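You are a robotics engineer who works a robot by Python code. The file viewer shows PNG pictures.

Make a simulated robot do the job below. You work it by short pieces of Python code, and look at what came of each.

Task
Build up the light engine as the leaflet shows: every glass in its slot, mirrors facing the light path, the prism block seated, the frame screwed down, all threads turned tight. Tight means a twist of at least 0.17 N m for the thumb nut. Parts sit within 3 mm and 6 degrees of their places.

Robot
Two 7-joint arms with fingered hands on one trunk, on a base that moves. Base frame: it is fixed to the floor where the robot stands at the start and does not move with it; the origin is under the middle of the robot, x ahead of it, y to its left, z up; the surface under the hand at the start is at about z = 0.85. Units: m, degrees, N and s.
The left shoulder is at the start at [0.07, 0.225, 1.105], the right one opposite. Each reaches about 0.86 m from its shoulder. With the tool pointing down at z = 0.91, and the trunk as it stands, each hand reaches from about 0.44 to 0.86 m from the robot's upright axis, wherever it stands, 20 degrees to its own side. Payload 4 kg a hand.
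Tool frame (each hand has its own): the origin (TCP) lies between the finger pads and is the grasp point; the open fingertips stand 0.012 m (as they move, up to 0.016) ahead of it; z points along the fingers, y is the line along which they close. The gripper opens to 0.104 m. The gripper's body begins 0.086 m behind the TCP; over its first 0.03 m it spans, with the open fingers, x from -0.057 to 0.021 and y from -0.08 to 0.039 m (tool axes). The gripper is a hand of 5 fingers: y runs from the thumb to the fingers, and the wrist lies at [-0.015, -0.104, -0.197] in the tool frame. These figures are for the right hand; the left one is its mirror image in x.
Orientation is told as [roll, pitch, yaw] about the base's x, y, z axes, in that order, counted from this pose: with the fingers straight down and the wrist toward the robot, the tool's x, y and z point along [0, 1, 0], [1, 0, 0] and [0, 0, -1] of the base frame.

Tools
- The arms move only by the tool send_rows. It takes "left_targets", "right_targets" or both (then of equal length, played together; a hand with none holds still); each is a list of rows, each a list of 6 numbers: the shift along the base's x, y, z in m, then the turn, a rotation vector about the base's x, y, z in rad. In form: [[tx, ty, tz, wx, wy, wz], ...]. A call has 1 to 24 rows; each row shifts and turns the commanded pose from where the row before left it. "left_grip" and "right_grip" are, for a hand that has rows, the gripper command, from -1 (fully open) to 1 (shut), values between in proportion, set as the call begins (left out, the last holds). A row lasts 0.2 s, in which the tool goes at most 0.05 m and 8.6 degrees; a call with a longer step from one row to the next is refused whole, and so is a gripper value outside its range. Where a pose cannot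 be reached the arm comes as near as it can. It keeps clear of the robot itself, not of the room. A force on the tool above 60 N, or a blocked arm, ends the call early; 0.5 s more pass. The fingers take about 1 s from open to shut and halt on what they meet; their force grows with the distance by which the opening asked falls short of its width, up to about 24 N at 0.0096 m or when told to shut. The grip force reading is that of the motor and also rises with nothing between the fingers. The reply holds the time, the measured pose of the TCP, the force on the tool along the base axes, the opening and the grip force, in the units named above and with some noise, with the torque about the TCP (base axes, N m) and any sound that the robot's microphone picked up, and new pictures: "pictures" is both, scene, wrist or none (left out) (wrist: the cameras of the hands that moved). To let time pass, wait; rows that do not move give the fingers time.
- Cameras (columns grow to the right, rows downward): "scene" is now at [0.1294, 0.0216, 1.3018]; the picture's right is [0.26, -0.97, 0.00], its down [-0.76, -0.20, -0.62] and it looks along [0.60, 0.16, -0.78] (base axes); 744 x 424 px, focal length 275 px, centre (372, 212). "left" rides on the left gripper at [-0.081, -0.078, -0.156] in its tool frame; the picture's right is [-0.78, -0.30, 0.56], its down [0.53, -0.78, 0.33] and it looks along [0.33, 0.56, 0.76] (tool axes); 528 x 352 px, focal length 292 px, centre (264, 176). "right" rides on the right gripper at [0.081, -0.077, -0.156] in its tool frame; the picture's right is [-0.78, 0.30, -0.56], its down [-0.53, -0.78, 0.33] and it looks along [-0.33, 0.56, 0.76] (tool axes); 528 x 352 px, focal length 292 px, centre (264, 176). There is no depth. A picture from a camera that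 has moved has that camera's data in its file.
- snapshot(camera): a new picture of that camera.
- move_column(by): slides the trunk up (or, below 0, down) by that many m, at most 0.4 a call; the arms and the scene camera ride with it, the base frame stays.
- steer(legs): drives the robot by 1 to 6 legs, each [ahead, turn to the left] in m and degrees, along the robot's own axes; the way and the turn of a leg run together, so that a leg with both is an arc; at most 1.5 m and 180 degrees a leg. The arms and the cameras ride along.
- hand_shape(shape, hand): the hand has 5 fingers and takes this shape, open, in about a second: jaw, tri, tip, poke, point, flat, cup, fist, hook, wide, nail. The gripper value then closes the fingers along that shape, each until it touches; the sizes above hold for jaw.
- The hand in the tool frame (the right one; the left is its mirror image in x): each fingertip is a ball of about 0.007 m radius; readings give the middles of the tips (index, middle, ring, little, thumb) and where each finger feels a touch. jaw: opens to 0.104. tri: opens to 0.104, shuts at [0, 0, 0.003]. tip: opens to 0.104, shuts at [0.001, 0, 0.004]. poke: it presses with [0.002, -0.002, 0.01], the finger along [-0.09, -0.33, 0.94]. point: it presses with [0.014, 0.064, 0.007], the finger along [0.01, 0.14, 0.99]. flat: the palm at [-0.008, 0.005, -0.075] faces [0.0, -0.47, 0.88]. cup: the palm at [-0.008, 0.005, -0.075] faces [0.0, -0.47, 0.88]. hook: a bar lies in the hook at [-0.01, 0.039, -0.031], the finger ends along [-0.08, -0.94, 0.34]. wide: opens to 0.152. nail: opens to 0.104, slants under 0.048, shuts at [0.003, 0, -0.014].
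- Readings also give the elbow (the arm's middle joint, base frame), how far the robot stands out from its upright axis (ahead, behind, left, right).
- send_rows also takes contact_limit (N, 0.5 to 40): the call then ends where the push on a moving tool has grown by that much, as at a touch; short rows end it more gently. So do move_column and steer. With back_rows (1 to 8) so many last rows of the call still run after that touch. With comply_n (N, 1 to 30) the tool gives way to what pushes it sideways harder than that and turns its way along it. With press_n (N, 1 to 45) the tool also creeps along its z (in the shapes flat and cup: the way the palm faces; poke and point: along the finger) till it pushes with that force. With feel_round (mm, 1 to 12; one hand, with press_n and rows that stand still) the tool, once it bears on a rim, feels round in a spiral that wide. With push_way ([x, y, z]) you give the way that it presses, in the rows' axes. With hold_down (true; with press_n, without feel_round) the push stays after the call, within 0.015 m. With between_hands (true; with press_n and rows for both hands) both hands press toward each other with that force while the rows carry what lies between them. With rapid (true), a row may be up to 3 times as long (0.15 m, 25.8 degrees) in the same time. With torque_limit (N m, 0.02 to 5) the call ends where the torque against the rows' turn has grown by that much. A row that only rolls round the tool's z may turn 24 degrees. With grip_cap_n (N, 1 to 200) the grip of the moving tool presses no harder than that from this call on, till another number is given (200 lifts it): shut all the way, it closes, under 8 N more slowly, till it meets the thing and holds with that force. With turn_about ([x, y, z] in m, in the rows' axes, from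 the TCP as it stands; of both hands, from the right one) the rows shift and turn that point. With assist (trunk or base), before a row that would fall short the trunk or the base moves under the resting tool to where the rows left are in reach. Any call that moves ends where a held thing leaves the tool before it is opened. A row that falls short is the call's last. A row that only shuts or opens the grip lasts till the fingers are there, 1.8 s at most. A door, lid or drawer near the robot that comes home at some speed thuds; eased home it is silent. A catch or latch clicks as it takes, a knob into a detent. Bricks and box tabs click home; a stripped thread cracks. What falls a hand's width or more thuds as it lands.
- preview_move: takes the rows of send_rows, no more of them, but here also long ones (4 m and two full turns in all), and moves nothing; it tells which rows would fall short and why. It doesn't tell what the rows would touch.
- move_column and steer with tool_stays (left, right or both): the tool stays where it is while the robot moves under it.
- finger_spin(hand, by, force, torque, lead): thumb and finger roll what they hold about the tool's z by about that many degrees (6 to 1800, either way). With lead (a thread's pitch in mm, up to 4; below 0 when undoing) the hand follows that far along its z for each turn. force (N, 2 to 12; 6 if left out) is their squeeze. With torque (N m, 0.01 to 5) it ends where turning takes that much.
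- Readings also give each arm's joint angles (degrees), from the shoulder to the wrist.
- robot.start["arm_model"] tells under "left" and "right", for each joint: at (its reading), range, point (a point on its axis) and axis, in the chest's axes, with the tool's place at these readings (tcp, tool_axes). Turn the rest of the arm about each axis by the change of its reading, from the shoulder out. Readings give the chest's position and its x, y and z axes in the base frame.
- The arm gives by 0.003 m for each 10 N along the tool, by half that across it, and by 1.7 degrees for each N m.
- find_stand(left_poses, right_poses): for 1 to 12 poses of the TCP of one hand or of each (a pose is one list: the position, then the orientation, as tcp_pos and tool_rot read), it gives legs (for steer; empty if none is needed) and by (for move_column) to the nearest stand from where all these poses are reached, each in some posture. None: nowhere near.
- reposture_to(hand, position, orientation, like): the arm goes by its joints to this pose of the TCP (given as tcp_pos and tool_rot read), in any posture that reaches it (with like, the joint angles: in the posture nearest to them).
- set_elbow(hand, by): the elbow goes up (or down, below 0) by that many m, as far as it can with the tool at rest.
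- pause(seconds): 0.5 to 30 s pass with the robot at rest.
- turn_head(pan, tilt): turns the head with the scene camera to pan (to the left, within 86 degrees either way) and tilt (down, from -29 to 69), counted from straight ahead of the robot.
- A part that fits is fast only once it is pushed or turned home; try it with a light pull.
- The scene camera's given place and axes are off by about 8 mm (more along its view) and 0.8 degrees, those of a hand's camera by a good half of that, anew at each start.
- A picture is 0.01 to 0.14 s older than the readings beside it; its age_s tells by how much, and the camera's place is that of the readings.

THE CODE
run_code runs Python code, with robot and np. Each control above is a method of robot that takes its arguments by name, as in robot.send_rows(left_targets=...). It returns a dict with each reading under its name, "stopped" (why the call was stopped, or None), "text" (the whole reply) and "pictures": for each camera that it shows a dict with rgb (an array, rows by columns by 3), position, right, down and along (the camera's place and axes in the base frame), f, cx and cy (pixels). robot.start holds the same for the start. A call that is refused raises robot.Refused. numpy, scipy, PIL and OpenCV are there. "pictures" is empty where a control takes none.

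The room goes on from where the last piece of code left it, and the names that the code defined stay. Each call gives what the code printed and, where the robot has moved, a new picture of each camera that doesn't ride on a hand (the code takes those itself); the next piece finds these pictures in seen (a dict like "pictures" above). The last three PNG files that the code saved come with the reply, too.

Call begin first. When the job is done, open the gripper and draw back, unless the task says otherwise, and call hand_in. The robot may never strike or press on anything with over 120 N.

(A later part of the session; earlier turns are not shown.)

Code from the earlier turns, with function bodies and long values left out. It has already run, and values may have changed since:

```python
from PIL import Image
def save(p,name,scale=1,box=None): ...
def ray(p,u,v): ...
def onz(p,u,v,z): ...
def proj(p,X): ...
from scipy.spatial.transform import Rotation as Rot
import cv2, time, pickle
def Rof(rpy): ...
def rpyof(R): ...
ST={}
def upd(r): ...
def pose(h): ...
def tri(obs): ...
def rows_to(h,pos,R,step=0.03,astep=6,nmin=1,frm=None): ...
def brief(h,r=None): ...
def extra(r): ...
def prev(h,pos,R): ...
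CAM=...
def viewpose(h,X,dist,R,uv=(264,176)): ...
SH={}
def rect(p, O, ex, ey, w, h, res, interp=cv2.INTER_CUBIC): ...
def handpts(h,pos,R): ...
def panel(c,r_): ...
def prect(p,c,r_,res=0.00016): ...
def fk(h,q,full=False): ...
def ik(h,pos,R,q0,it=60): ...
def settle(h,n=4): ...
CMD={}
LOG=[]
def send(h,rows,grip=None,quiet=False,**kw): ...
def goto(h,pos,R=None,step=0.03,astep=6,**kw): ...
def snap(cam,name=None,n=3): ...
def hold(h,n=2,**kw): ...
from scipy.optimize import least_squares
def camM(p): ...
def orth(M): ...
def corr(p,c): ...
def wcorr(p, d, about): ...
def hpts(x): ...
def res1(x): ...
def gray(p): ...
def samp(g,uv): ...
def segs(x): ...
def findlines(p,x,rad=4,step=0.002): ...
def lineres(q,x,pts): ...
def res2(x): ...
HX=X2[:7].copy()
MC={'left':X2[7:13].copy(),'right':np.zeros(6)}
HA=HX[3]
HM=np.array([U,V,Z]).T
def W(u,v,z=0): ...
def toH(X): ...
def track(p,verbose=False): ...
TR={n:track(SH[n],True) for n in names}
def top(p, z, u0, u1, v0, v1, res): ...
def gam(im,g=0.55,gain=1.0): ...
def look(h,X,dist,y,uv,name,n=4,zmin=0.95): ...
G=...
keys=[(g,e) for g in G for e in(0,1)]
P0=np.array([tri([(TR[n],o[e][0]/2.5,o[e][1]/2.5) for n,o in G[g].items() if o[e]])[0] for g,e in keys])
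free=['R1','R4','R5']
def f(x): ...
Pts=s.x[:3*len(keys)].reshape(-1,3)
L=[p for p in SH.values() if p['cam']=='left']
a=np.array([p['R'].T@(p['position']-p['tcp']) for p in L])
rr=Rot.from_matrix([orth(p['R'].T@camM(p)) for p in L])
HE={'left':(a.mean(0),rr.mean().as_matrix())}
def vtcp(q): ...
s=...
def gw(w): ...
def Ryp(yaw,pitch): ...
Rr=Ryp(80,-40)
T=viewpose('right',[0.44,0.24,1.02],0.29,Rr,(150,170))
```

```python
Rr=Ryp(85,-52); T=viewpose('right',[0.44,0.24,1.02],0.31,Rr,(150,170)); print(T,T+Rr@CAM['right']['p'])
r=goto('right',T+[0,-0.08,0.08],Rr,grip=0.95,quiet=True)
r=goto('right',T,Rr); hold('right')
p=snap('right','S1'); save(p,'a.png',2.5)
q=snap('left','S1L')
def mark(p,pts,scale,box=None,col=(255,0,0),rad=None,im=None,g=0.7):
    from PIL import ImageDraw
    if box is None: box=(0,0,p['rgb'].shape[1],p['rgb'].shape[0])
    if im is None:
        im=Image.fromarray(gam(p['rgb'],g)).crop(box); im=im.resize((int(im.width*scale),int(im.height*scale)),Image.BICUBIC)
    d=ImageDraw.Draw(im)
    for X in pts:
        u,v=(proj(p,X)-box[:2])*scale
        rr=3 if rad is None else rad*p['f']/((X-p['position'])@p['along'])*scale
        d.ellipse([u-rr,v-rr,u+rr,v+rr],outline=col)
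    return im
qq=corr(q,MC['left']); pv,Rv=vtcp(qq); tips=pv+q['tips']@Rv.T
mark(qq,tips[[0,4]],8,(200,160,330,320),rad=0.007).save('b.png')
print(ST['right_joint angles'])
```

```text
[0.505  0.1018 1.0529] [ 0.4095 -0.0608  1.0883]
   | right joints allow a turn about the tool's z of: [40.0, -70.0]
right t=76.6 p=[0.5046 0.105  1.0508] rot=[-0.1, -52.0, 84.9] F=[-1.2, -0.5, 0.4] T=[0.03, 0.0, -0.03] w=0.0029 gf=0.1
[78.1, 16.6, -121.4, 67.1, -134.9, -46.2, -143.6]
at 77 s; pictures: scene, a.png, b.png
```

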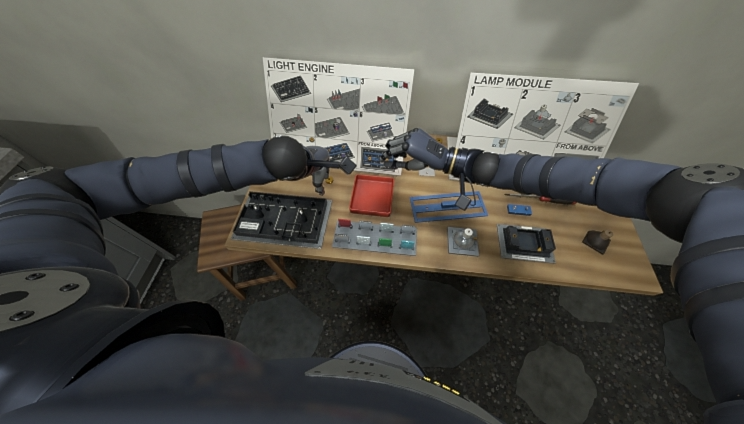

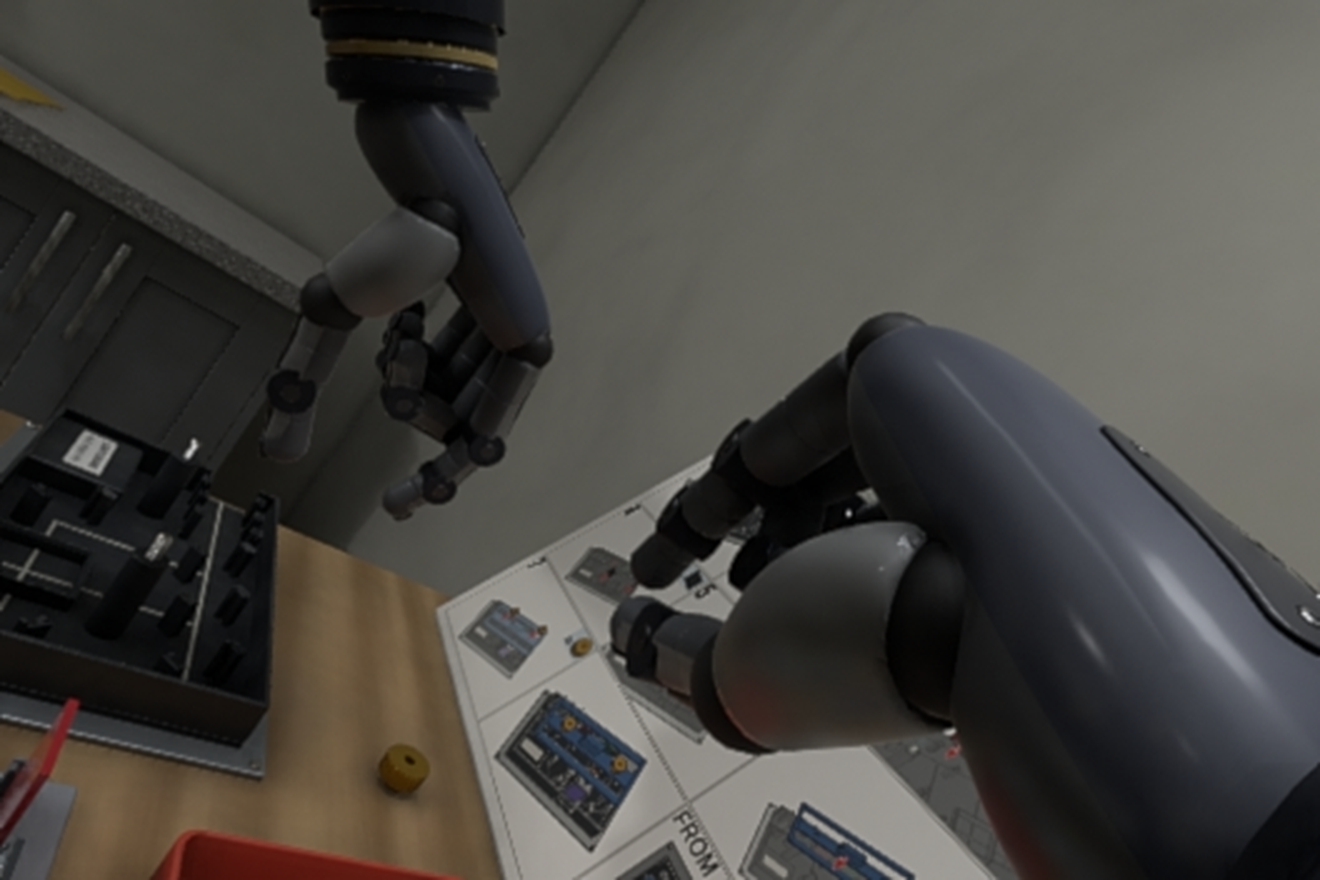

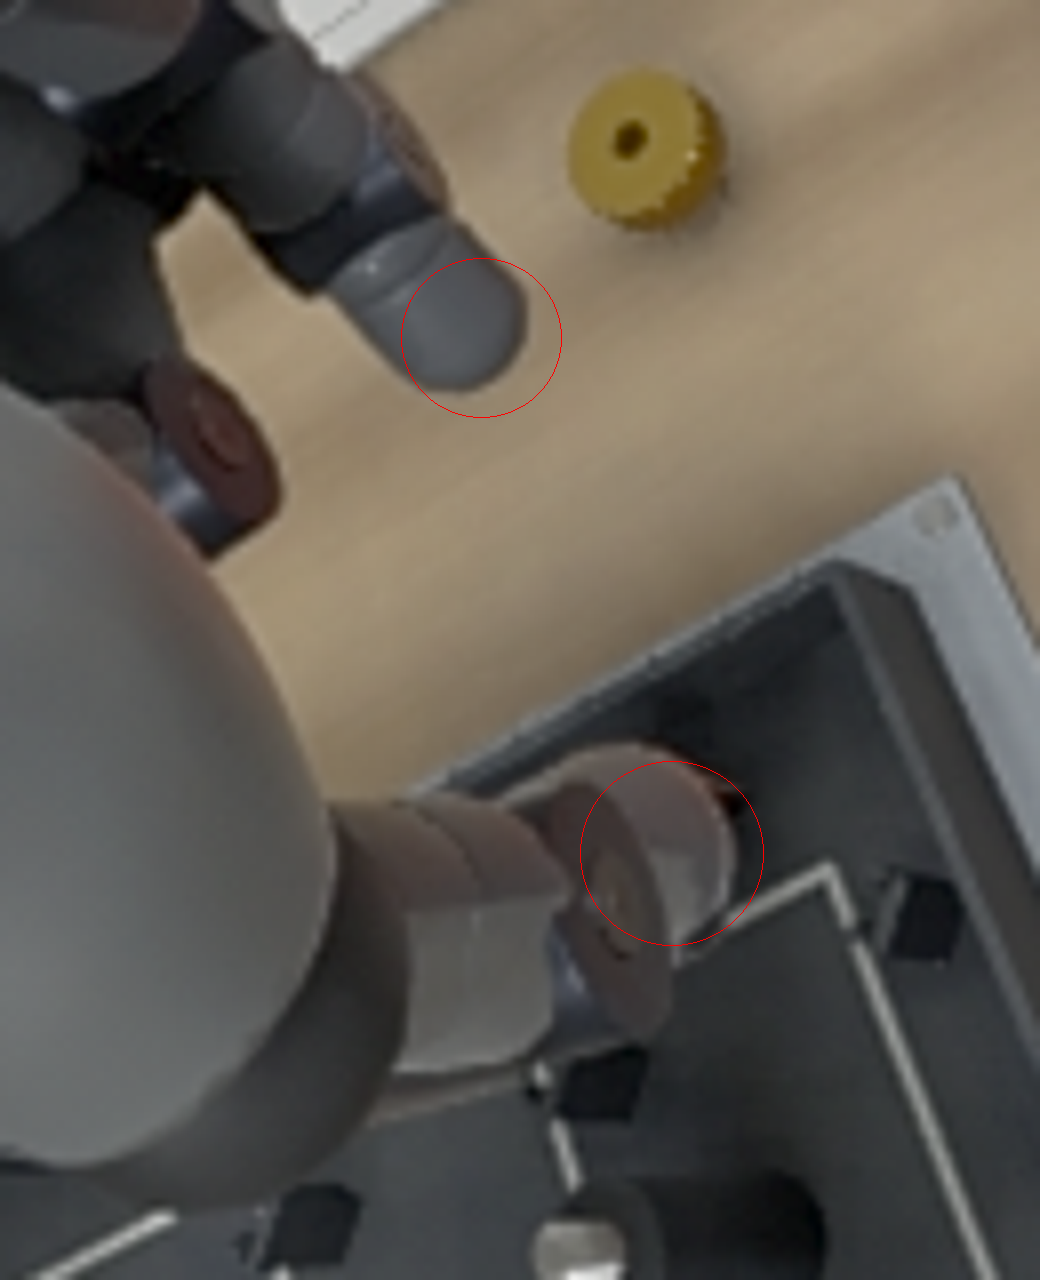

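```python
p=SH['S1']; pl,Rl=pose('left')
im=rect(p,pl+Rl@np.array([0,-0.08,-0.12]),Rl[:,1],Rl[:,2],0.16,0.15,0.00016)
im=gam(im,0.6).copy()
for k in range(0,17):
    cv2.line(im,(int(k*62.5),0),(int(k*62.5),im.shape[0]),(255,255,0) if k==8 else (90,140,90),1)
    cv2.line(im,(0,int(k*62.5)),(im.shape[1],int(k*62.5)),(255,255,0) if k==12 else (90,140,90),1)
save(im,'a.png')
r=goto('right',CMD['right'][0]+[0,-0.12,0.05],quiet=True)
r=goto('left',W(0.038,0.032,0.09),[0,0,-82],grip=gw(0.004),quiet=True)
r=goto('left',W(0.038,0.032,0.03),quiet=True); hold('left')
q=track(snap('left','T0'),True); pv,Rv=vtcp(q); print(toH(pv),q['tips'][[0,4]]); save(gam(q['rgb'],0.7),'b.png',2.5)
```

```text
track [32 35 27 22 40] d [0.7669 0.3705 0.3375] [-0.0011  0.0407 -0.0961] med 0.015
[0.0385 0.0382 0.0312] [[-0.0013  0.0089  0.0037]
 [-0.0003 -0.0102  0.0022]]
at 85 s; pictures: scene, a.png, b.png
```

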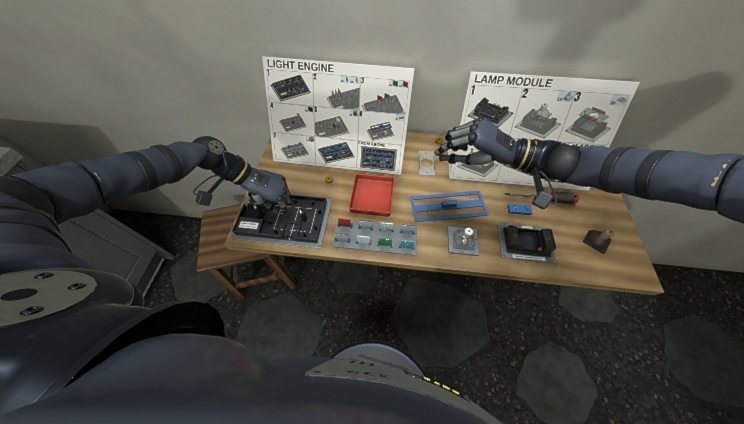

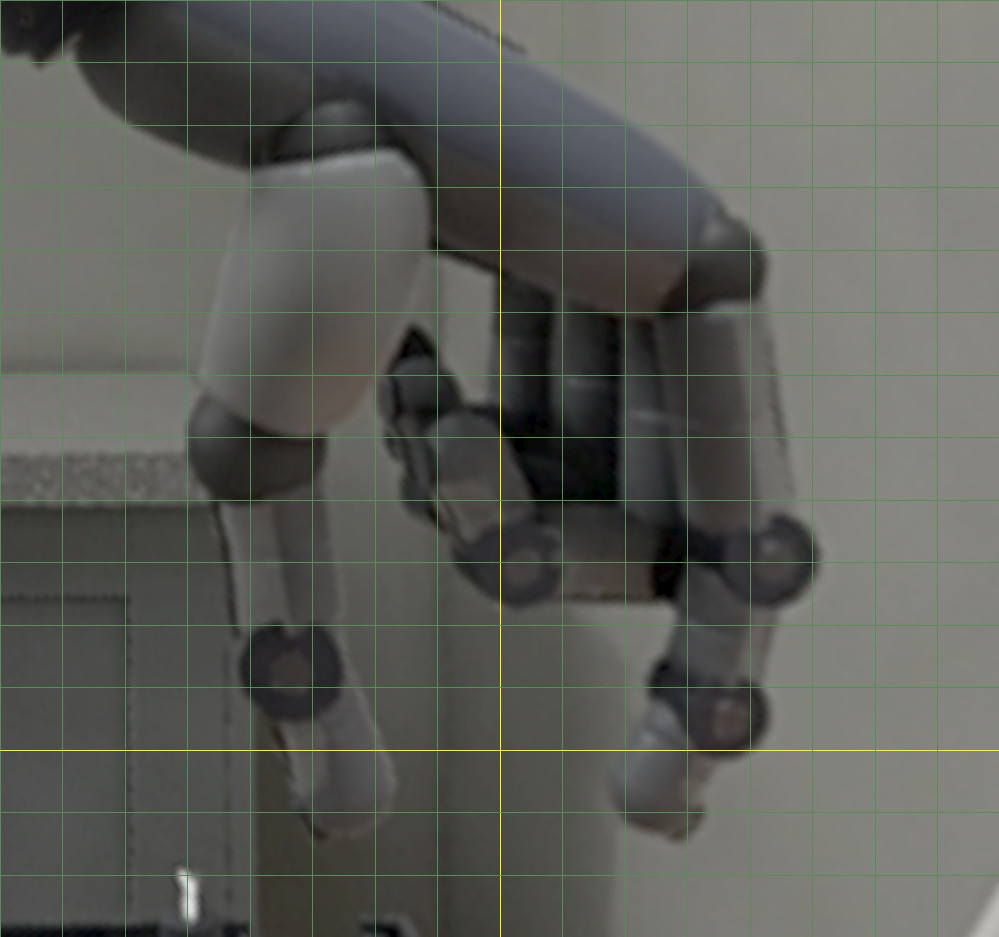

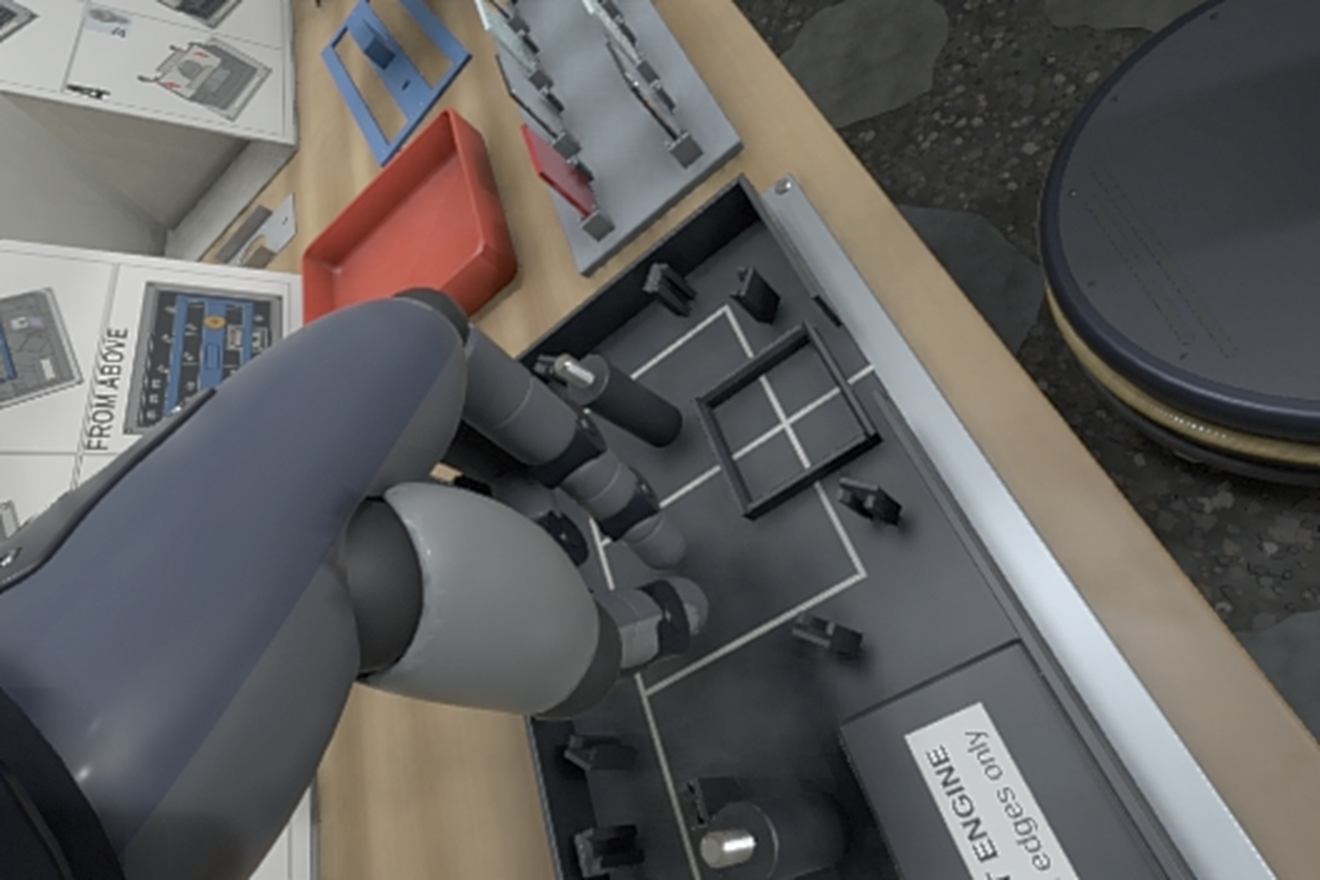

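```python
def vis(h,name=None,n=2,verbose=False):
    q=track(snap(h,name,n),verbose); pv,Rv=vtcp(q); return q,pv,Rv
r=send('left',[[0,0,-0.004,0,0,0]]*2,quiet=True); hold('left',3)
q,pv,Rv=vis('left'); print(toH(pv),ST['left_ft_force'],CMD['left'][0],ST['left_tcp_pos'])
for i in range(14):
    send('left',[[0,0,-0.001,0,0,0]]+[[0.]*6]*3,quiet=True)
    q,pv,Rv=vis('left',n=1); F=ST['left_ft_force']
    print((toH(pv)*1000).round(2),F,CMD['left'][0][2].round(4),ST['left_tcp_pos'][2],q['tips'][[0,4],2])
    if F[2]>2.0: break
r=send('left',[[0,0,0.004,0,0,0]]*3,quiet=True); extra(r)
```

```text
[0.0389 0.0379 0.0239] [0.5, -0.5, 0.9] [0.3912 0.3676 0.8854] [0.3916, 0.3723, 0.8866]
[39.14 38.02 22.58] [-0.6, 0.3, 0.4] 0.8844 0.8848 [0.0037 0.0022]
[38.55 37.14 20.7 ] [-0.2, 0.8, 0.1] 0.8834 0.8831 [0.0037 0.0022]
[38.71 37.19 19.52] [0.6, 0.4, 0.3] 0.8824 0.883 [0.0037 0.0022]
[38.83 37.18 18.35] [0.5, 0.4, 0.0] 0.8814 0.8809 [0.0037 0.0022]
[39.16 36.2  18.17] [0.3, 0.2, -0.4] 0.8804 0.8817 [0.0037 0.0022]
[39.35 36.26 16.98] [-0.4, 0.1, -0.5] 0.8794 0.8791 [0.0037 0.0022]
[39.27 37.25 15.82] [0.0, 0.2, -0.3] 0.8784 0.8771 [0.0037 0.0022]
[38.4  37.13 14.59] [0.1, -0.5, 0.4] 0.8774 0.8771 [0.0037 0.0022]
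[39.6  37.31 14.47] [-0.3, 0.9, 0.6] 0.8764 0.8773 [0.0037 0.0022]
[39.77 37.34 13.25] [0.4, 0.0, 0.6] 0.8754 0.8766 [0.0037 0.0022]
[39.01 36.27 12.03] [0.2, 0.2, -0.2] 0.8744 0.8747 [0.0037 0.0022]
[39.15 36.32 10.85] [-1.0, 0.2, 0.0] 0.8734 0.8743 [0.0037 0.0022]
[39.32 37.12  9.92] [0.1, -0.1, 0.4] 0.8724 0.8723 [0.0037 0.0022]
[39.53 36.98  8.73] [-0.3, -0.3, 0.2] 0.8714 0.8712 [0.0037 0.0022]
   | left joints allow a turn about the tool's z of: [120.0, -40.0]
at 100 s; pictures: scene
```

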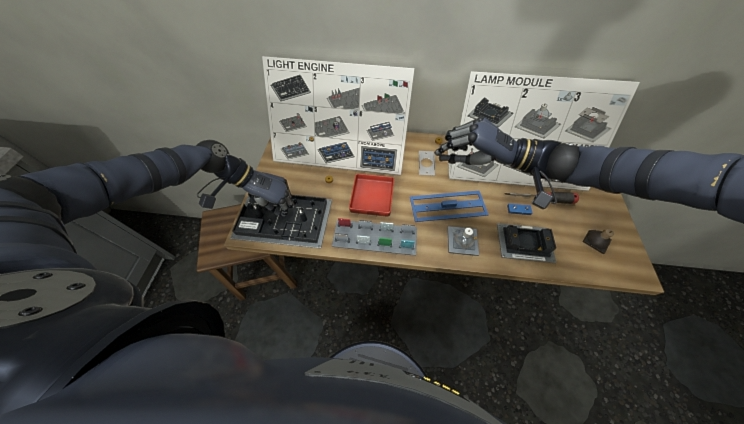

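```python
r=send('left',[[0,0,-0.004,0,0,0]]*3,quiet=True)
for i in range(8):
    r=send('left',[[0,0,-0.001,0,0,0]]+[[0.]*6]*3,quiet=True)
    q,pv,Rv=vis('left',n=1); F=ST['left_ft_force']
    print((toH(pv)*1000).round(2),F,CMD['left'][0][2].round(4),ST['left_tcp_pos'][2],q['tips'][[0,4],2]); extra(r)
    if F[2]>2.0: break
print(r['text'])
r=send('left',[[0,0,0.005,0,0,0]]*2+[[0,0,0.02,0,0,0]]*4,quiet=True)
```

```text
[39.9  37.31  7.76] [-0.1, 0.2, 1.0] 0.8704 0.8708 [0.0037 0.0022]
   | left_mean force: [0.3, -0.51, 0.58]
   | left_touch: [[-0.0043, 0.0113, 0.013], -, -, -, -]
   | right_mean force: [0.15, -0.14, 0.25]
   | left joints allow a turn about the tool's z of: [120.0, -40.0]
[39.45 37.24  7.48] [0.5, 0.8, 2.7] 0.8694 0.8706 [0.0037 0.0022]
   | left_mean force: [0.58, 0.53, 2.57]
   | left_touch: [[-0.0038, 0.0108, 0.0115], -, -, -, [-0.0027, -0.0125, 0.0131]]
   | right_mean force: [0.41, 0.03, 0.11]
   | left joints allow a turn about the tool's z of: [120.0, -40.0]
time: 102.2
left_tcp_pos: [0.3914, 0.372, 0.8706]
left_tool_rot: [0.3, 0.3, -81.7]
left_ft_force: [0.5, 0.8, 2.7]
left_mean force: [0.58, 0.53, 2.57]
left_wrist_torque: [-0.04, 0.0, 0.01]
left_grip_width: 0.003
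left_finger_force: 0.1
left_shape: tip
left_fingertips: [[-0.0013, 0.0089, 0.0037], [0.0087, -0.0047, -0.0466], [0.0251, -0.0073, -0.055], [0.0362, -0.0081, -0.0615], [-0.0003, -0.0102, 0.0022]]
left_touch: [[-0.0038, 0.0108, 0.0115], -, -, -, [-0.0027, -0.0125, 0.0131]]
left_joint angles: [42.1, 64.8, -73.8, 76.7, 120.6, -52.9, -94.8]
left_elbow: [0.1317, 0.5134, 1.2317]
right_tcp_pos: [0.5023, -0.0166, 1.1009]
right_tool_rot: [-0.2, -52.0, 84.9]
right_ft_force: [0.3, -0.5, -0.3]
right_mean force: [0.41, 0.03, 0.11]
right_wrist_torque: [-0.01, 0.02, 0.01]
right_grip_width: 0.0029
right_finger_force: 0.1
right_shape: tip
right_fingertips: [[0.0013, 0.008, 0.0035], [-0.0083, -0.0044, -0.047], [-0.0258, -0.0068, -0.0562], [-0.0356, -0.0083, -0.0623], [-0.0005, -0.0089, 0.0026]]
right_joint angles: [88.5, 33.2, -127.1, 78.4, -139.4, -52.9, -138.4]
right_elbow: [0.3061, -0.3911, 1.3309]
left joints allow a turn about the tool's z of: [120.0, -40.0]
trunk travel left (down, up): [-0.84, 0.1]
robot x, y, heading: [-0.0441, 0.0015, 0.1]
stands out: [0.611, 0.27, 0.582, 0.473]
chest position: [-0.0497, 0.0002, 1.3475]
chest axes: [[1.0, -0.0006, 0.0001], [0.0006, 1.0, 0.0001], [-0.0001, -0.0001, 1.0]]
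head pan, tilt: [14.9, 58.0]
at 104 s; pictures: scene
```

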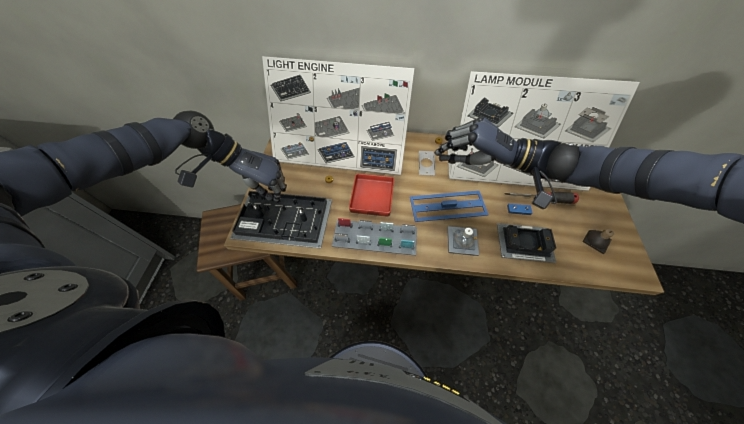

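```python
dz=0.0034
MC['left'][:3]+=HE['left'][1].T@np.array([0,0,dz]); HX[2]-=dz; HO=HX[:3].copy()
for n in TR: TR[n]=dict(TR[n]); TR[n]['position']=TR[n]['position']-[0,0,dz]
q=SH['S1L']; qq=corr(q,MC['left']); pv,Rv=vtcp(qq); tips=pv+q['tips']@Rv.T
mark(qq,tips[[0,4]],8,(220,180,310,290),rad=0.007).save('a.png')
RACK=dict(mirF=(-0.015,-0.1448),lensF=(-0.015,-0.2027),green=(-0.015,-0.2605),teal=(-0.015,-0.3183),red=(0.031,-0.1448),mirB2=(0.031,-0.2027),lensB=(0.031,-0.2605),mirBR=(0.031,-0.3183))
HAd=np.degrees(HA); GT=0.0376
r=goto('right',[0.45,-0.22,1.15],quiet=True)
r=goto('left',W(*RACK['lensF'],0.10),[0,0,HAd-90],grip=gw(0.044),quiet=True)
r=goto('left',W(*RACK['lensF'],0.058),quiet=True); hold('left',3); brief('left')
p=snap('left','G1'); save(gam(p['rgb'],0.75),'b.png',2.5); print(p['tips'])
```

```text
left t=110.5 p=[0.3707 0.1304 0.9199] rot=[0.2, 0.3, -81.7] F=[0.0, 0.0, 0.1] T=[0.01, 0.0, -0.01] w=0.0417 gf=0.0
[[ 0.0003  0.0298  0.0041]
 [ 0.0087 -0.0047 -0.0466]
 [ 0.0251 -0.0073 -0.055 ]
 [ 0.0362 -0.0081 -0.0615]
 [-0.0002 -0.0296  0.0021]]
at 111 s; pictures: scene, a.png, b.png
```

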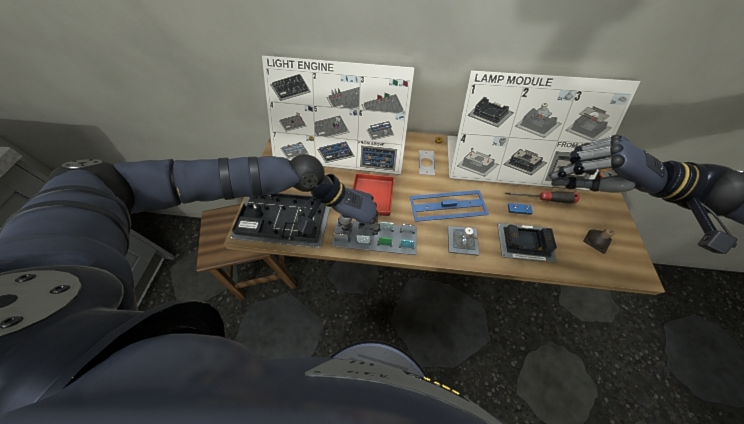

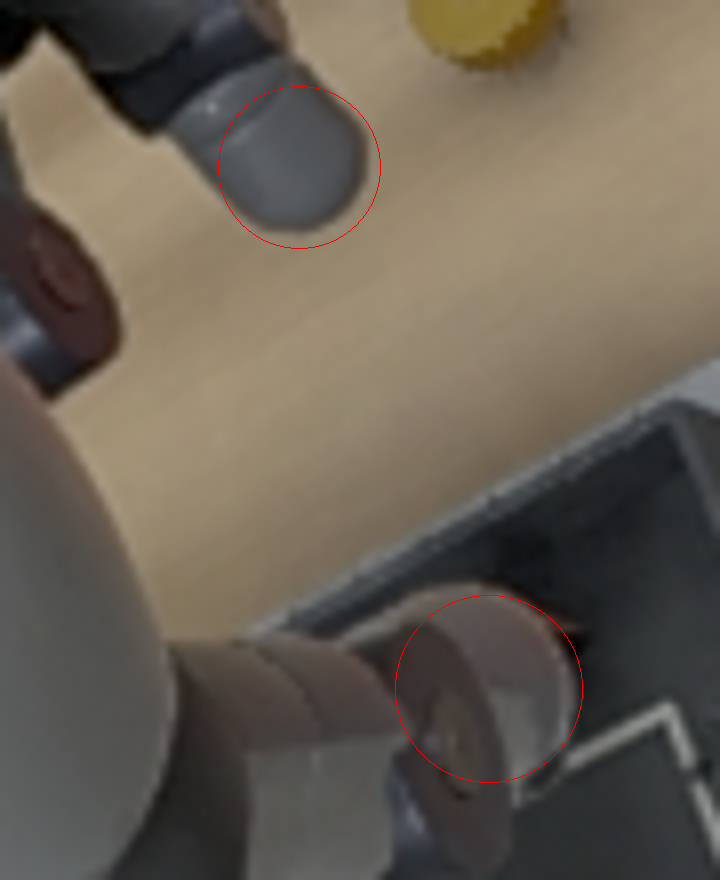

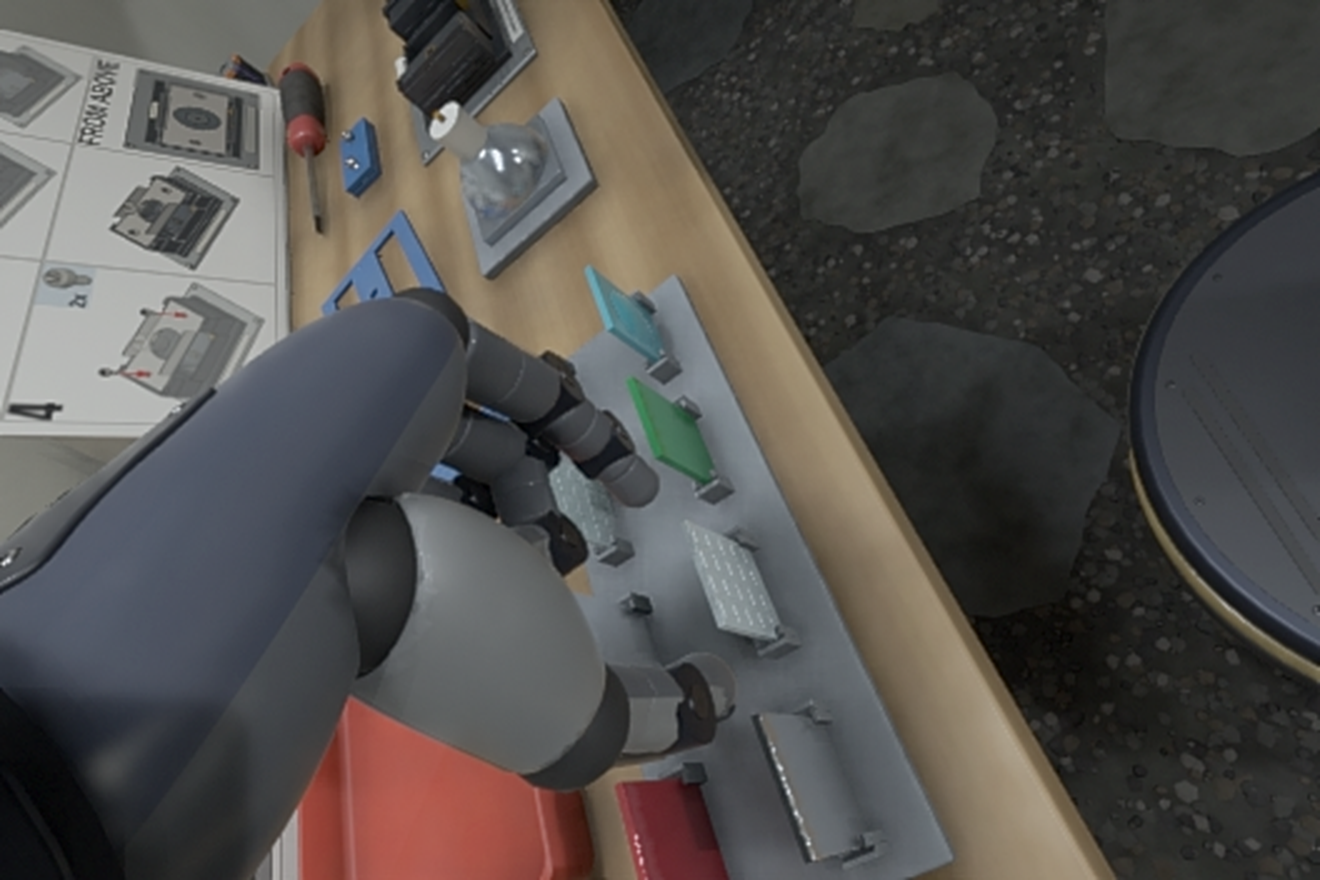

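```python
from scipy.ndimage import gaussian_filter
from scipy.spatial import ConvexHull
SG=np.array([[i,j,k] for i in(-1,1) for j in(-1,1) for k in(-1,1)])
EDG=[(a,b) for a in range(8) for b in range(a+1,8) if np.abs(SG[a]-SG[b]).sum()==2]
def corners(c,R,hd): return c+(SG*hd)@R.T
def sil(q,c,R,hd,inner=False):
    o=R.T@(q['position']-c); visf=lambda ax,s: o[ax]*s>hd[ax]
    out=[]
    for a,b in EDG:
        axs=[k for k in range(3) if SG[a][k]==SG[b][k]]
        n=sum(visf(k,SG[a][k]) for k in axs)
        if n==1 or (inner and n==2): out.append((a,b))
    return out
def handmask(p):
    m=np.zeros(p['rgb'].shape[:2],np.uint8)
    if p['cam']=='scene': return m
    poly=np.array([(0,588),(215,385),(330,300),(415,280),(470,320),(475,400),(500,490),(590,530),(610,650),(620,740),(560,800),(500,780),(370,700),(340,780),(250,880),(0,880)])/2.5
    if p['cam']=='right': poly=poly*[-1,1]+[528,0]
    cv2.fillPoly(m,[poly.round().astype(np.int32)],1)
    t,Rc=HE[p['cam']]; q=corr(dict(p,position=t,right=Rc[:,0],down=Rc[:,1],along=Rc[:,2]),MC[p['cam']])
    for tip,b,rb in((p['tips'][0],np.array([0,0.019,-0.035]),0.0095),(p['tips'][4],np.array([0,-0.013,-0.045]),0.011)):
        for s_ in np.linspace(0,1.5,16):
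            X=tip+s_*b; uv=proj(q,X); rr=(0.0082+min(1,s_*3)*(rb-0.0072))*q['f']/((X-q['position'])@q['along'])
            cv2.circle(m,(int(uv[0]),int(uv[1])),int(rr+1),1,-1)
    return m
def edgepts(q,segs_,rad=2.5,mask=None,occl=(),thr=5,sp=2.0,trim=2.0):
    img=q.get('sm')
    if img is None: img=q['sm']=gaussian_filter(gam(q['rgb'],0.7).astype(float),(0.5,0.5,0))
    out=[]; s_=np.arange(-rad-1,rad+1.01,0.25); Hh,Ww=img.shape[:2]
    for i,(a,b) in enumerate(segs_):
        if min((a-q['position'])@q['along'],(b-q['position'])@q['along'])<0.02: continue
        ua,ub=proj(q,a),proj(q,b); Ln=np.linalg.norm(ub-ua)
        if Ln<2*trim+1: continue
        d=(ub-ua)/Ln; n=np.array([-d[1],d[0]]); C=ua+np.arange(trim,min(Ln,1500)-trim,sp)[:,None]*d
        ok=(C[:,0]>6)&(C[:,0]<Ww-6)&(C[:,1]>6)&(C[:,1]<Hh-6); C=C[ok]
        if mask is not None and len(C): C=C[mask[C[:,1].astype(int),C[:,0].astype(int)]==0]
        if not len(C): continue
        pr=np.mean([np.stack([samp(img[...,ch],C[:,None]+d*k+s_[None,:,None]*n) for ch in range(3)],-1) for k in(-0.7,0.7)],0)
        g=np.linalg.norm(pr[:,4:]-pr[:,:-4],axis=2)/np.sqrt(3); sg=s_[2:-2]
        for c,gg in zip(C,g):
            pk=[j for j in range(1,len(gg)-1) if gg[j]>=gg[j-1] and gg[j]>gg[j+1] and gg[j]>thr]
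            if not pk: continue
            j=max(pk,key=lambda j: gg[j]*np.exp(-0.5*(sg[j]/(0.7*rad))**2))
            lo,hi=max(0,j-3),min(len(gg),j+4); w=np.clip(gg[lo:hi]-0.6*gg[j],0,None)
            out.append((i,*(c+n*(w*sg[lo:hi]).sum()/w.sum()),gg[j]))
    return np.array(out).reshape(-1,4)
def segres(q,S,pts):
    M=np.array([q['right'],q['down'],q['along']]); S=np.array(S)
    nn=np.cross((S[:,0]-q['position'])@M.T,(S[:,1]-q['position'])@M.T); nn/=np.linalg.norm(nn[:,:2],axis=1)[:,None]
    rays=np.c_[(pts[:,1]-q['cx'])/q['f'],(pts[:,2]-q['cy'])/q['f'],np.ones(len(pts))]
    return (rays*nn[pts[:,0].astype(int)]).sum(1)*q['f']
def drawsegs(q,S,scale,box,pts=None,col=(255,0,0),im=None,g=0.7):
    from PIL import ImageDraw
    if im is None: im=mark(q,[],scale,box,g=g)
    d=ImageDraw.Draw(im)
    for a,b in S: d.line(list((proj(q,a)-box[:2])*scale)+list((proj(q,b)-box[:2])*scale),fill=col)
    if pts is not None:
        for _,u,v,_2 in pts:
            u,v=(u-box[0])*scale,(v-box[1])*scale; d.ellipse([u-1,v-1,u+1,v+1],fill=(255,255,0))
    return im
# rack model: x = [plate u0,u1,v0,v1,ztop,thick, glass W,T,top, (u,v)*8]
RM=np.r_[-0.0333,0.049,-0.3449,-0.1184,-0.0035,0.004,0.034,0.003,0.0376,np.array(list(RACK.values())).ravel()]
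INRACK=set(RACK)
def rackboxes(x,names_):
    B=[(W((x[0]+x[1])/2,(x[2]+x[3])/2,x[4]-x[5]/2),HM,np.array([(x[1]-x[0])/2,(x[3]-x[2])/2,x[5]/2]))]
    for i,n in enumerate(RACK):
        if n in names_: B.append((W(x[9+2*i],x[10+2*i],x[8]-0.014),HM,np.array([x[7]/2,x[6]/2,0.014])))
    return B
def racktopo(q,x,names_):
    T=[]
    for k,B in enumerate(rackboxes(x,names_)):
        for a,b in sil(q,*B):
            if k>0 and SG[a][2]<0 and SG[b][2]<0: continue
            T.append((k,a,b))
    return T
def racksegs(x,names_,T):
    C=[corners(*B) for B in rackboxes(x,names_)]; return [(C[k][a],C[k][b]) for k,a,b in T]
SH['G1']['ok']=False
TR['G1']=corr(SH['G1'],MC['left'])
vs=['R1','R2','R3','R4','R5','G1']; Q={n:dict(TR[n]) for n in vs}; MK={n:handmask(Q[n]) for n in vs}
x=np.r_[RM,np.zeros(6*len(vs))]
for rad in(3,2,1.5):
    TP={};PT={}
    for j,n in enumerate(vs):
        q=wcorr(Q[n],x[len(RM)+6*j:][:6],Q[n]['tcp']); TP[n]=racktopo(q,x,INRACK); PT[n]=edgepts(q,racksegs(x,INRACK,TP[n]),rad,MK[n])
    def f(x):
        out=[(x[:len(RM)]-RM)/0.002]
        for j,n in enumerate(vs):
            d=x[len(RM)+6*j:][:6]; q=wcorr(Q[n],d,Q[n]['tcp']); k=0.1 if n in('R2','R3') else 1
            out+=[segres(q,racksegs(x,INRACK,TP[n]),PT[n])/0.4,d[:3]/0.001/k,d[3:]/np.radians(0.08)/k**0.5]
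        return np.concatenate(out)
    s=least_squares(f,x,x_scale=0.001,loss='cauchy',max_nfev=30); x=s.x
    print(rad,np.median(np.abs(s.fun))*0.4,(x[:9]*1000).round(2))
print((x[9:25]*1000).round(2).reshape(-1,2)); print((x[25:].reshape(-1,6)*1000).round(2))
q=wcorr(Q['G1'],x[-6:],Q['G1']['tcp'])
drawsegs(q,racksegs(x,INRACK,TP['G1']),5,(200,90,400,352),PT['G1']).save('a.png')
```

```text
3 0.16125432764616143 [ -33.55   48.82 -344.1  -118.55   -1.93    2.42   33.39    2.39   37.84]
2 0.15331373576662322 [ -33.6    48.8  -344.03 -118.45   -1.94    2.18   33.45    2.42   37.73]
1.5 0.15126138772016762 [ -33.6    48.79 -343.98 -118.47   -1.81    2.25   33.43    2.44   37.75]
[[ -14.62 -144.81]
 [ -15.1  -202.5 ]
 [ -14.96 -260.5 ]
 [ -14.96 -318.31]
 [  30.78 -144.78]
 [  31.27 -202.82]
 [  30.73 -260.34]
 [  31.1  -318.26]]
[[-0.33 -0.06  0.57  3.12 -2.53  0.96]
 [ 0.03 -0.02 -0.04  0.01  0.2  -0.57]
 [-0.02  0.01  0.04  0.27  0.29  0.05]
 [-0.5   0.15 -0.28  0.76  1.05  0.5 ]
 [-0.62 -0.87 -0.45  6.61  1.75 -4.21]
 [ 1.09  2.07 -0.16  0.11  2.56 -2.85]]
at 111 s; pictures: a.png
```

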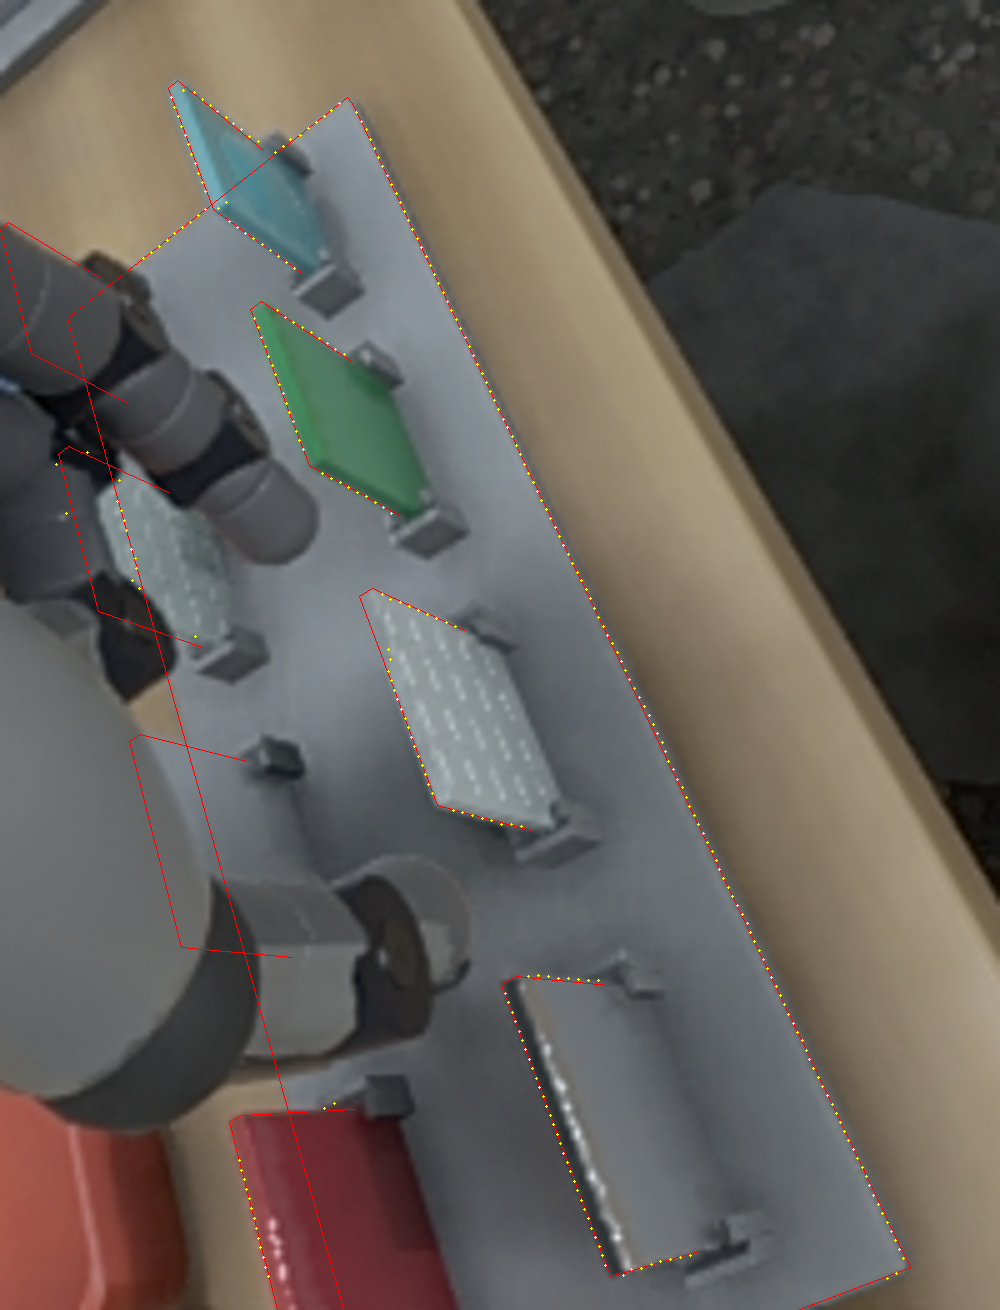

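```python
RM=x[:25].copy()
for i,n in enumerate(RACK): RACK[n]=(RM[9+2*i],RM[10+2*i])
GT=0.038
def trackrack(p,verbose=False,d0=None):
    q0=corr(p,MC[p['cam']]); mk=handmask(p); d=np.zeros(6) if d0 is None else d0.copy(); about=p['tcp']
    q0['sm']=gaussian_filter(gam(q0['rgb'],0.7).astype(float),(0.5,0.5,0))
    for rad in(5,3,1.5):
        q=wcorr(q0,d,about); T=racktopo(q,RM,INRACK); S=racksegs(RM,INRACK,T); pts=edgepts(q,S,rad,mk)
        f=lambda d: np.r_[segres(wcorr(q0,d,about),S,pts)/0.4,d[:3]/0.0015,d[3:]/np.radians(0.03)]
        s=least_squares(f,d,x_scale=0.001,loss='cauchy'); d=s.x
    q=wcorr(q0,d,about); r_=segres(q,S,pts); q['d']=d; q['S']=S; q['pts']=pts; q['med']=np.median(np.abs(r_)); q['ok']=q['med']<0.35 and len(pts)>80
    if verbose or not q['ok']: print('rack track',len(pts),(d[:3]*1000).round(2),np.degrees(d[3:]).round(2),'med',round(q['med'],2))
    return q
def visr(h,name=None,n=2,verbose=False):
    q=trackrack(snap(h,name,n),verbose); pv,Rv=vtcp(q); return q,pv,Rv
def servo(h,pos,R,fn,tol=0.0005,it=4,verbose=True,rot=True):
    R=np.array(R); R=Rof(R) if R.shape==(3,) else R
    for k in range(it+1):
        q,pv,Rv=fn(h); assert q['ok']
        e=pos-pv; w=Rot.from_matrix(R@Rv.T).as_rotvec()
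        if verbose: print('  servo err',((e@HM)*1000).round(2),np.degrees(w@HM).round(2))
        if (np.linalg.norm(e[:2])<tol and abs(e[2])<0.001) or k==it: break
        assert np.linalg.norm(e)<0.012
        g=1 if k==0 else 0.7
        send(h,[list(map(float,np.r_[g*e,w if (rot and k==0 and np.degrees(np.linalg.norm(w))>0.3) else np.zeros(3)]))]+[[0.]*6]*2,quiet=True)
    return q,pv,Rv
Rg=Rof([0,0,HAd-90])
q,pv,Rv=servo('left',W(*RACK['lensF'],0.055),Rg,visr)
r=send('left',[[0,0,-0.005,0,0,0]]*4+[[0.]*6]*2,contact_limit=3)
q,pv,Rv=servo('left',W(*RACK['lensF'],0.035),Rg,visr)
tips=pv+q['tips']@Rv.T; print(toH(tips[[0,4]])*1000,np.array(RACK['lensF'])*1000)
im=drawsegs(q,q['S'],6,(200,140,380,330)); mark(q,tips[[0,4]],6,(200,140,380,330),(0,255,0),0.007,im).save('a.png')
```

```text
servo err [-1.04 -4.85 -4.25] [-0.27  0.14 -0.03]
  servo err [-0.47 -0.37  0.7 ] [-0.39  0.2  -0.06]
  servo err [ 0.19 -0.31  0.5 ] [-0.38  0.17 -0.06]
   | left_mean force: [0.27, -0.31, 0.55]
   | right_mean force: [-0.16, -0.32, 0.05]
   | left joints allow a turn about the tool's z of: [170.0, -160.0]
left t=113.4 p=[0.3715 0.1269 0.8954] rot=[0.2, 0.3, -81.7] F=[0.9, 0.1, 0.0] T=[-0.04, 0.0, -0.02] w=0.0417 gf=0.0
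  servo err [ 0.16 -0.27  0.01] [-0.28 -0.06 -0.05]
[[ -14.9343 -232.015    30.7431]
 [ -15.4891 -172.6261   33.0369]] [ -15.0998 -202.503 ]
at 113 s; pictures: scene, a.png
```

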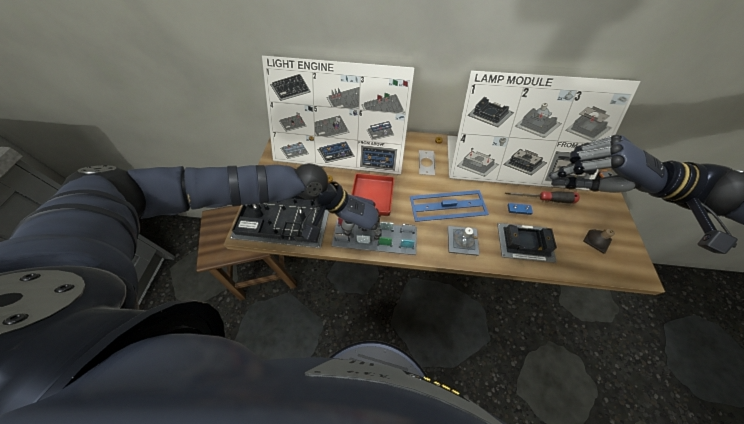

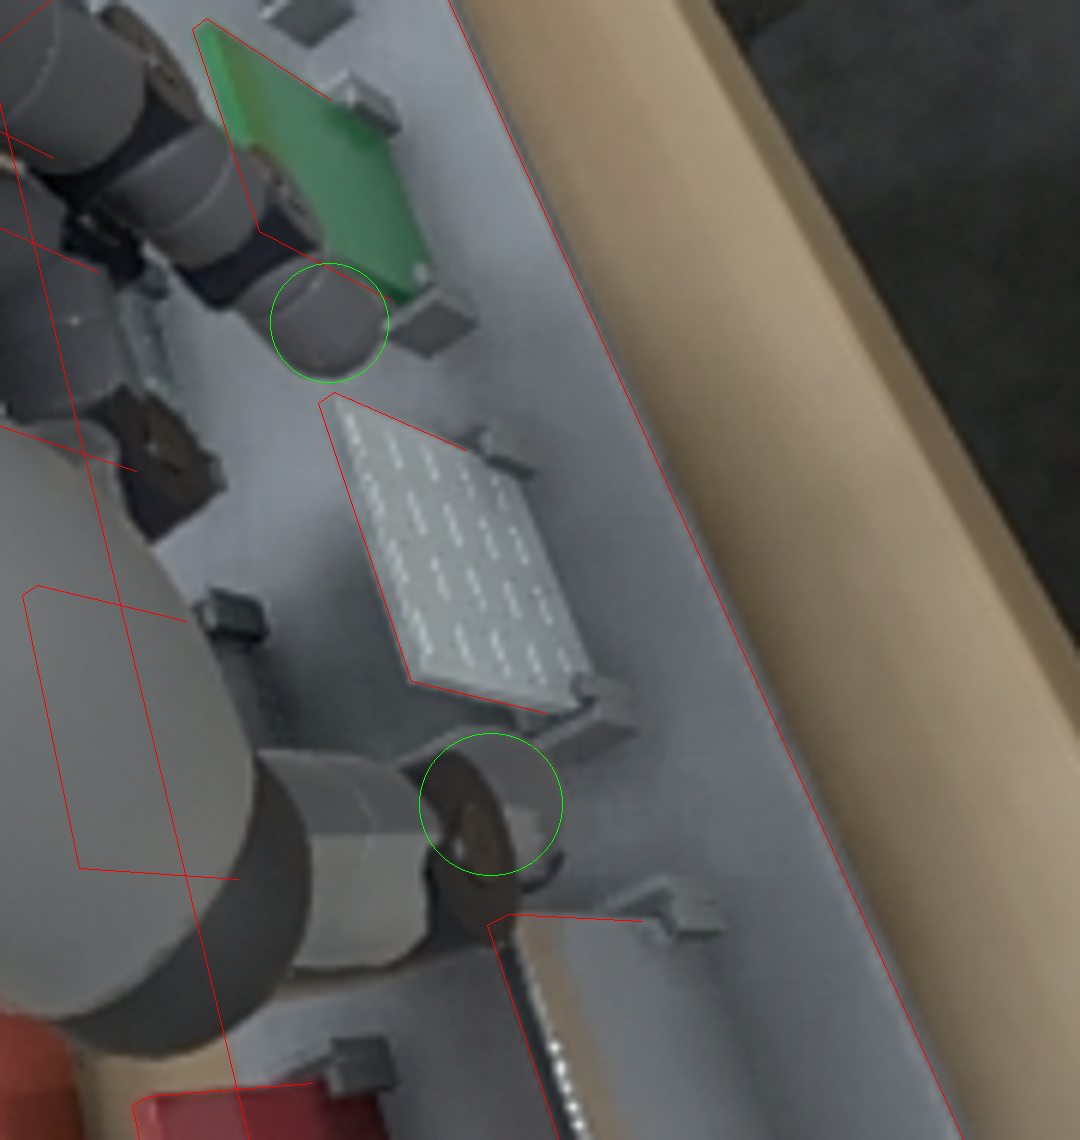

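```python
r=send('left',[[0.]*6]*4,grip=1,grip_cap_n=8); hold('left',3); brief('left'); print(ST['left_fingertips'],ST.get('left_touch'))
q,pv,Rv=visr('left','G1c',verbose=True); tips=pv+q['tips']@Rv.T; print(toH(tips[[0,4]])*1000)
im=drawsegs(q,q['S'],6,(200,140,380,330)); mark(q,tips[[0,4]],6,(200,140,380,330),(0,255,0),0.007,im).save('a.png')
```

```text
| left_mean force: [0.03, 0.13, 0.02]
   | left_touch: [[-0.0002, 0.0174, 0.0038], -, -, -, [-0.0007, -0.0165, 0.0031]]
   | right_mean force: [0.11, 0.13, 0.16]
   | left joints allow a turn about the tool's z of: [170.0, -160.0]
left t=115.2 p=[0.3715 0.127  0.8954] rot=[0.2, 0.3, -81.7] F=[-0.6, -0.6, 0.4] T=[-0.03, 0.0, 0.0] w=0.0282 gf=8.5
left t=115.9 p=[0.3715 0.127  0.8955] rot=[0.2, 0.3, -81.7] F=[-0.9, 0.7, 0.5] T=[0.02, 0.01, -0.01] w=0.0282 gf=8.7
[[-0.0011, 0.0219, 0.0035], [0.0087, -0.0027, -0.0578], [0.0254, -0.0044, -0.0653], [0.0369, -0.0053, -0.0699], [-0.0002, -0.0216, 0.0034]] [[0.0002, 0.0173, 0.0046], None, None, None, [0.0, -0.017, 0.0021]]
rack track 300 [ 0.1   2.88 -0.45] [-0.01  0.17 -0.17] med 0.16
[[ -16.5628 -223.7269   31.7987]
 [ -15.7018 -180.227    32.1041]]
at 116 s; pictures: scene, a.png
```

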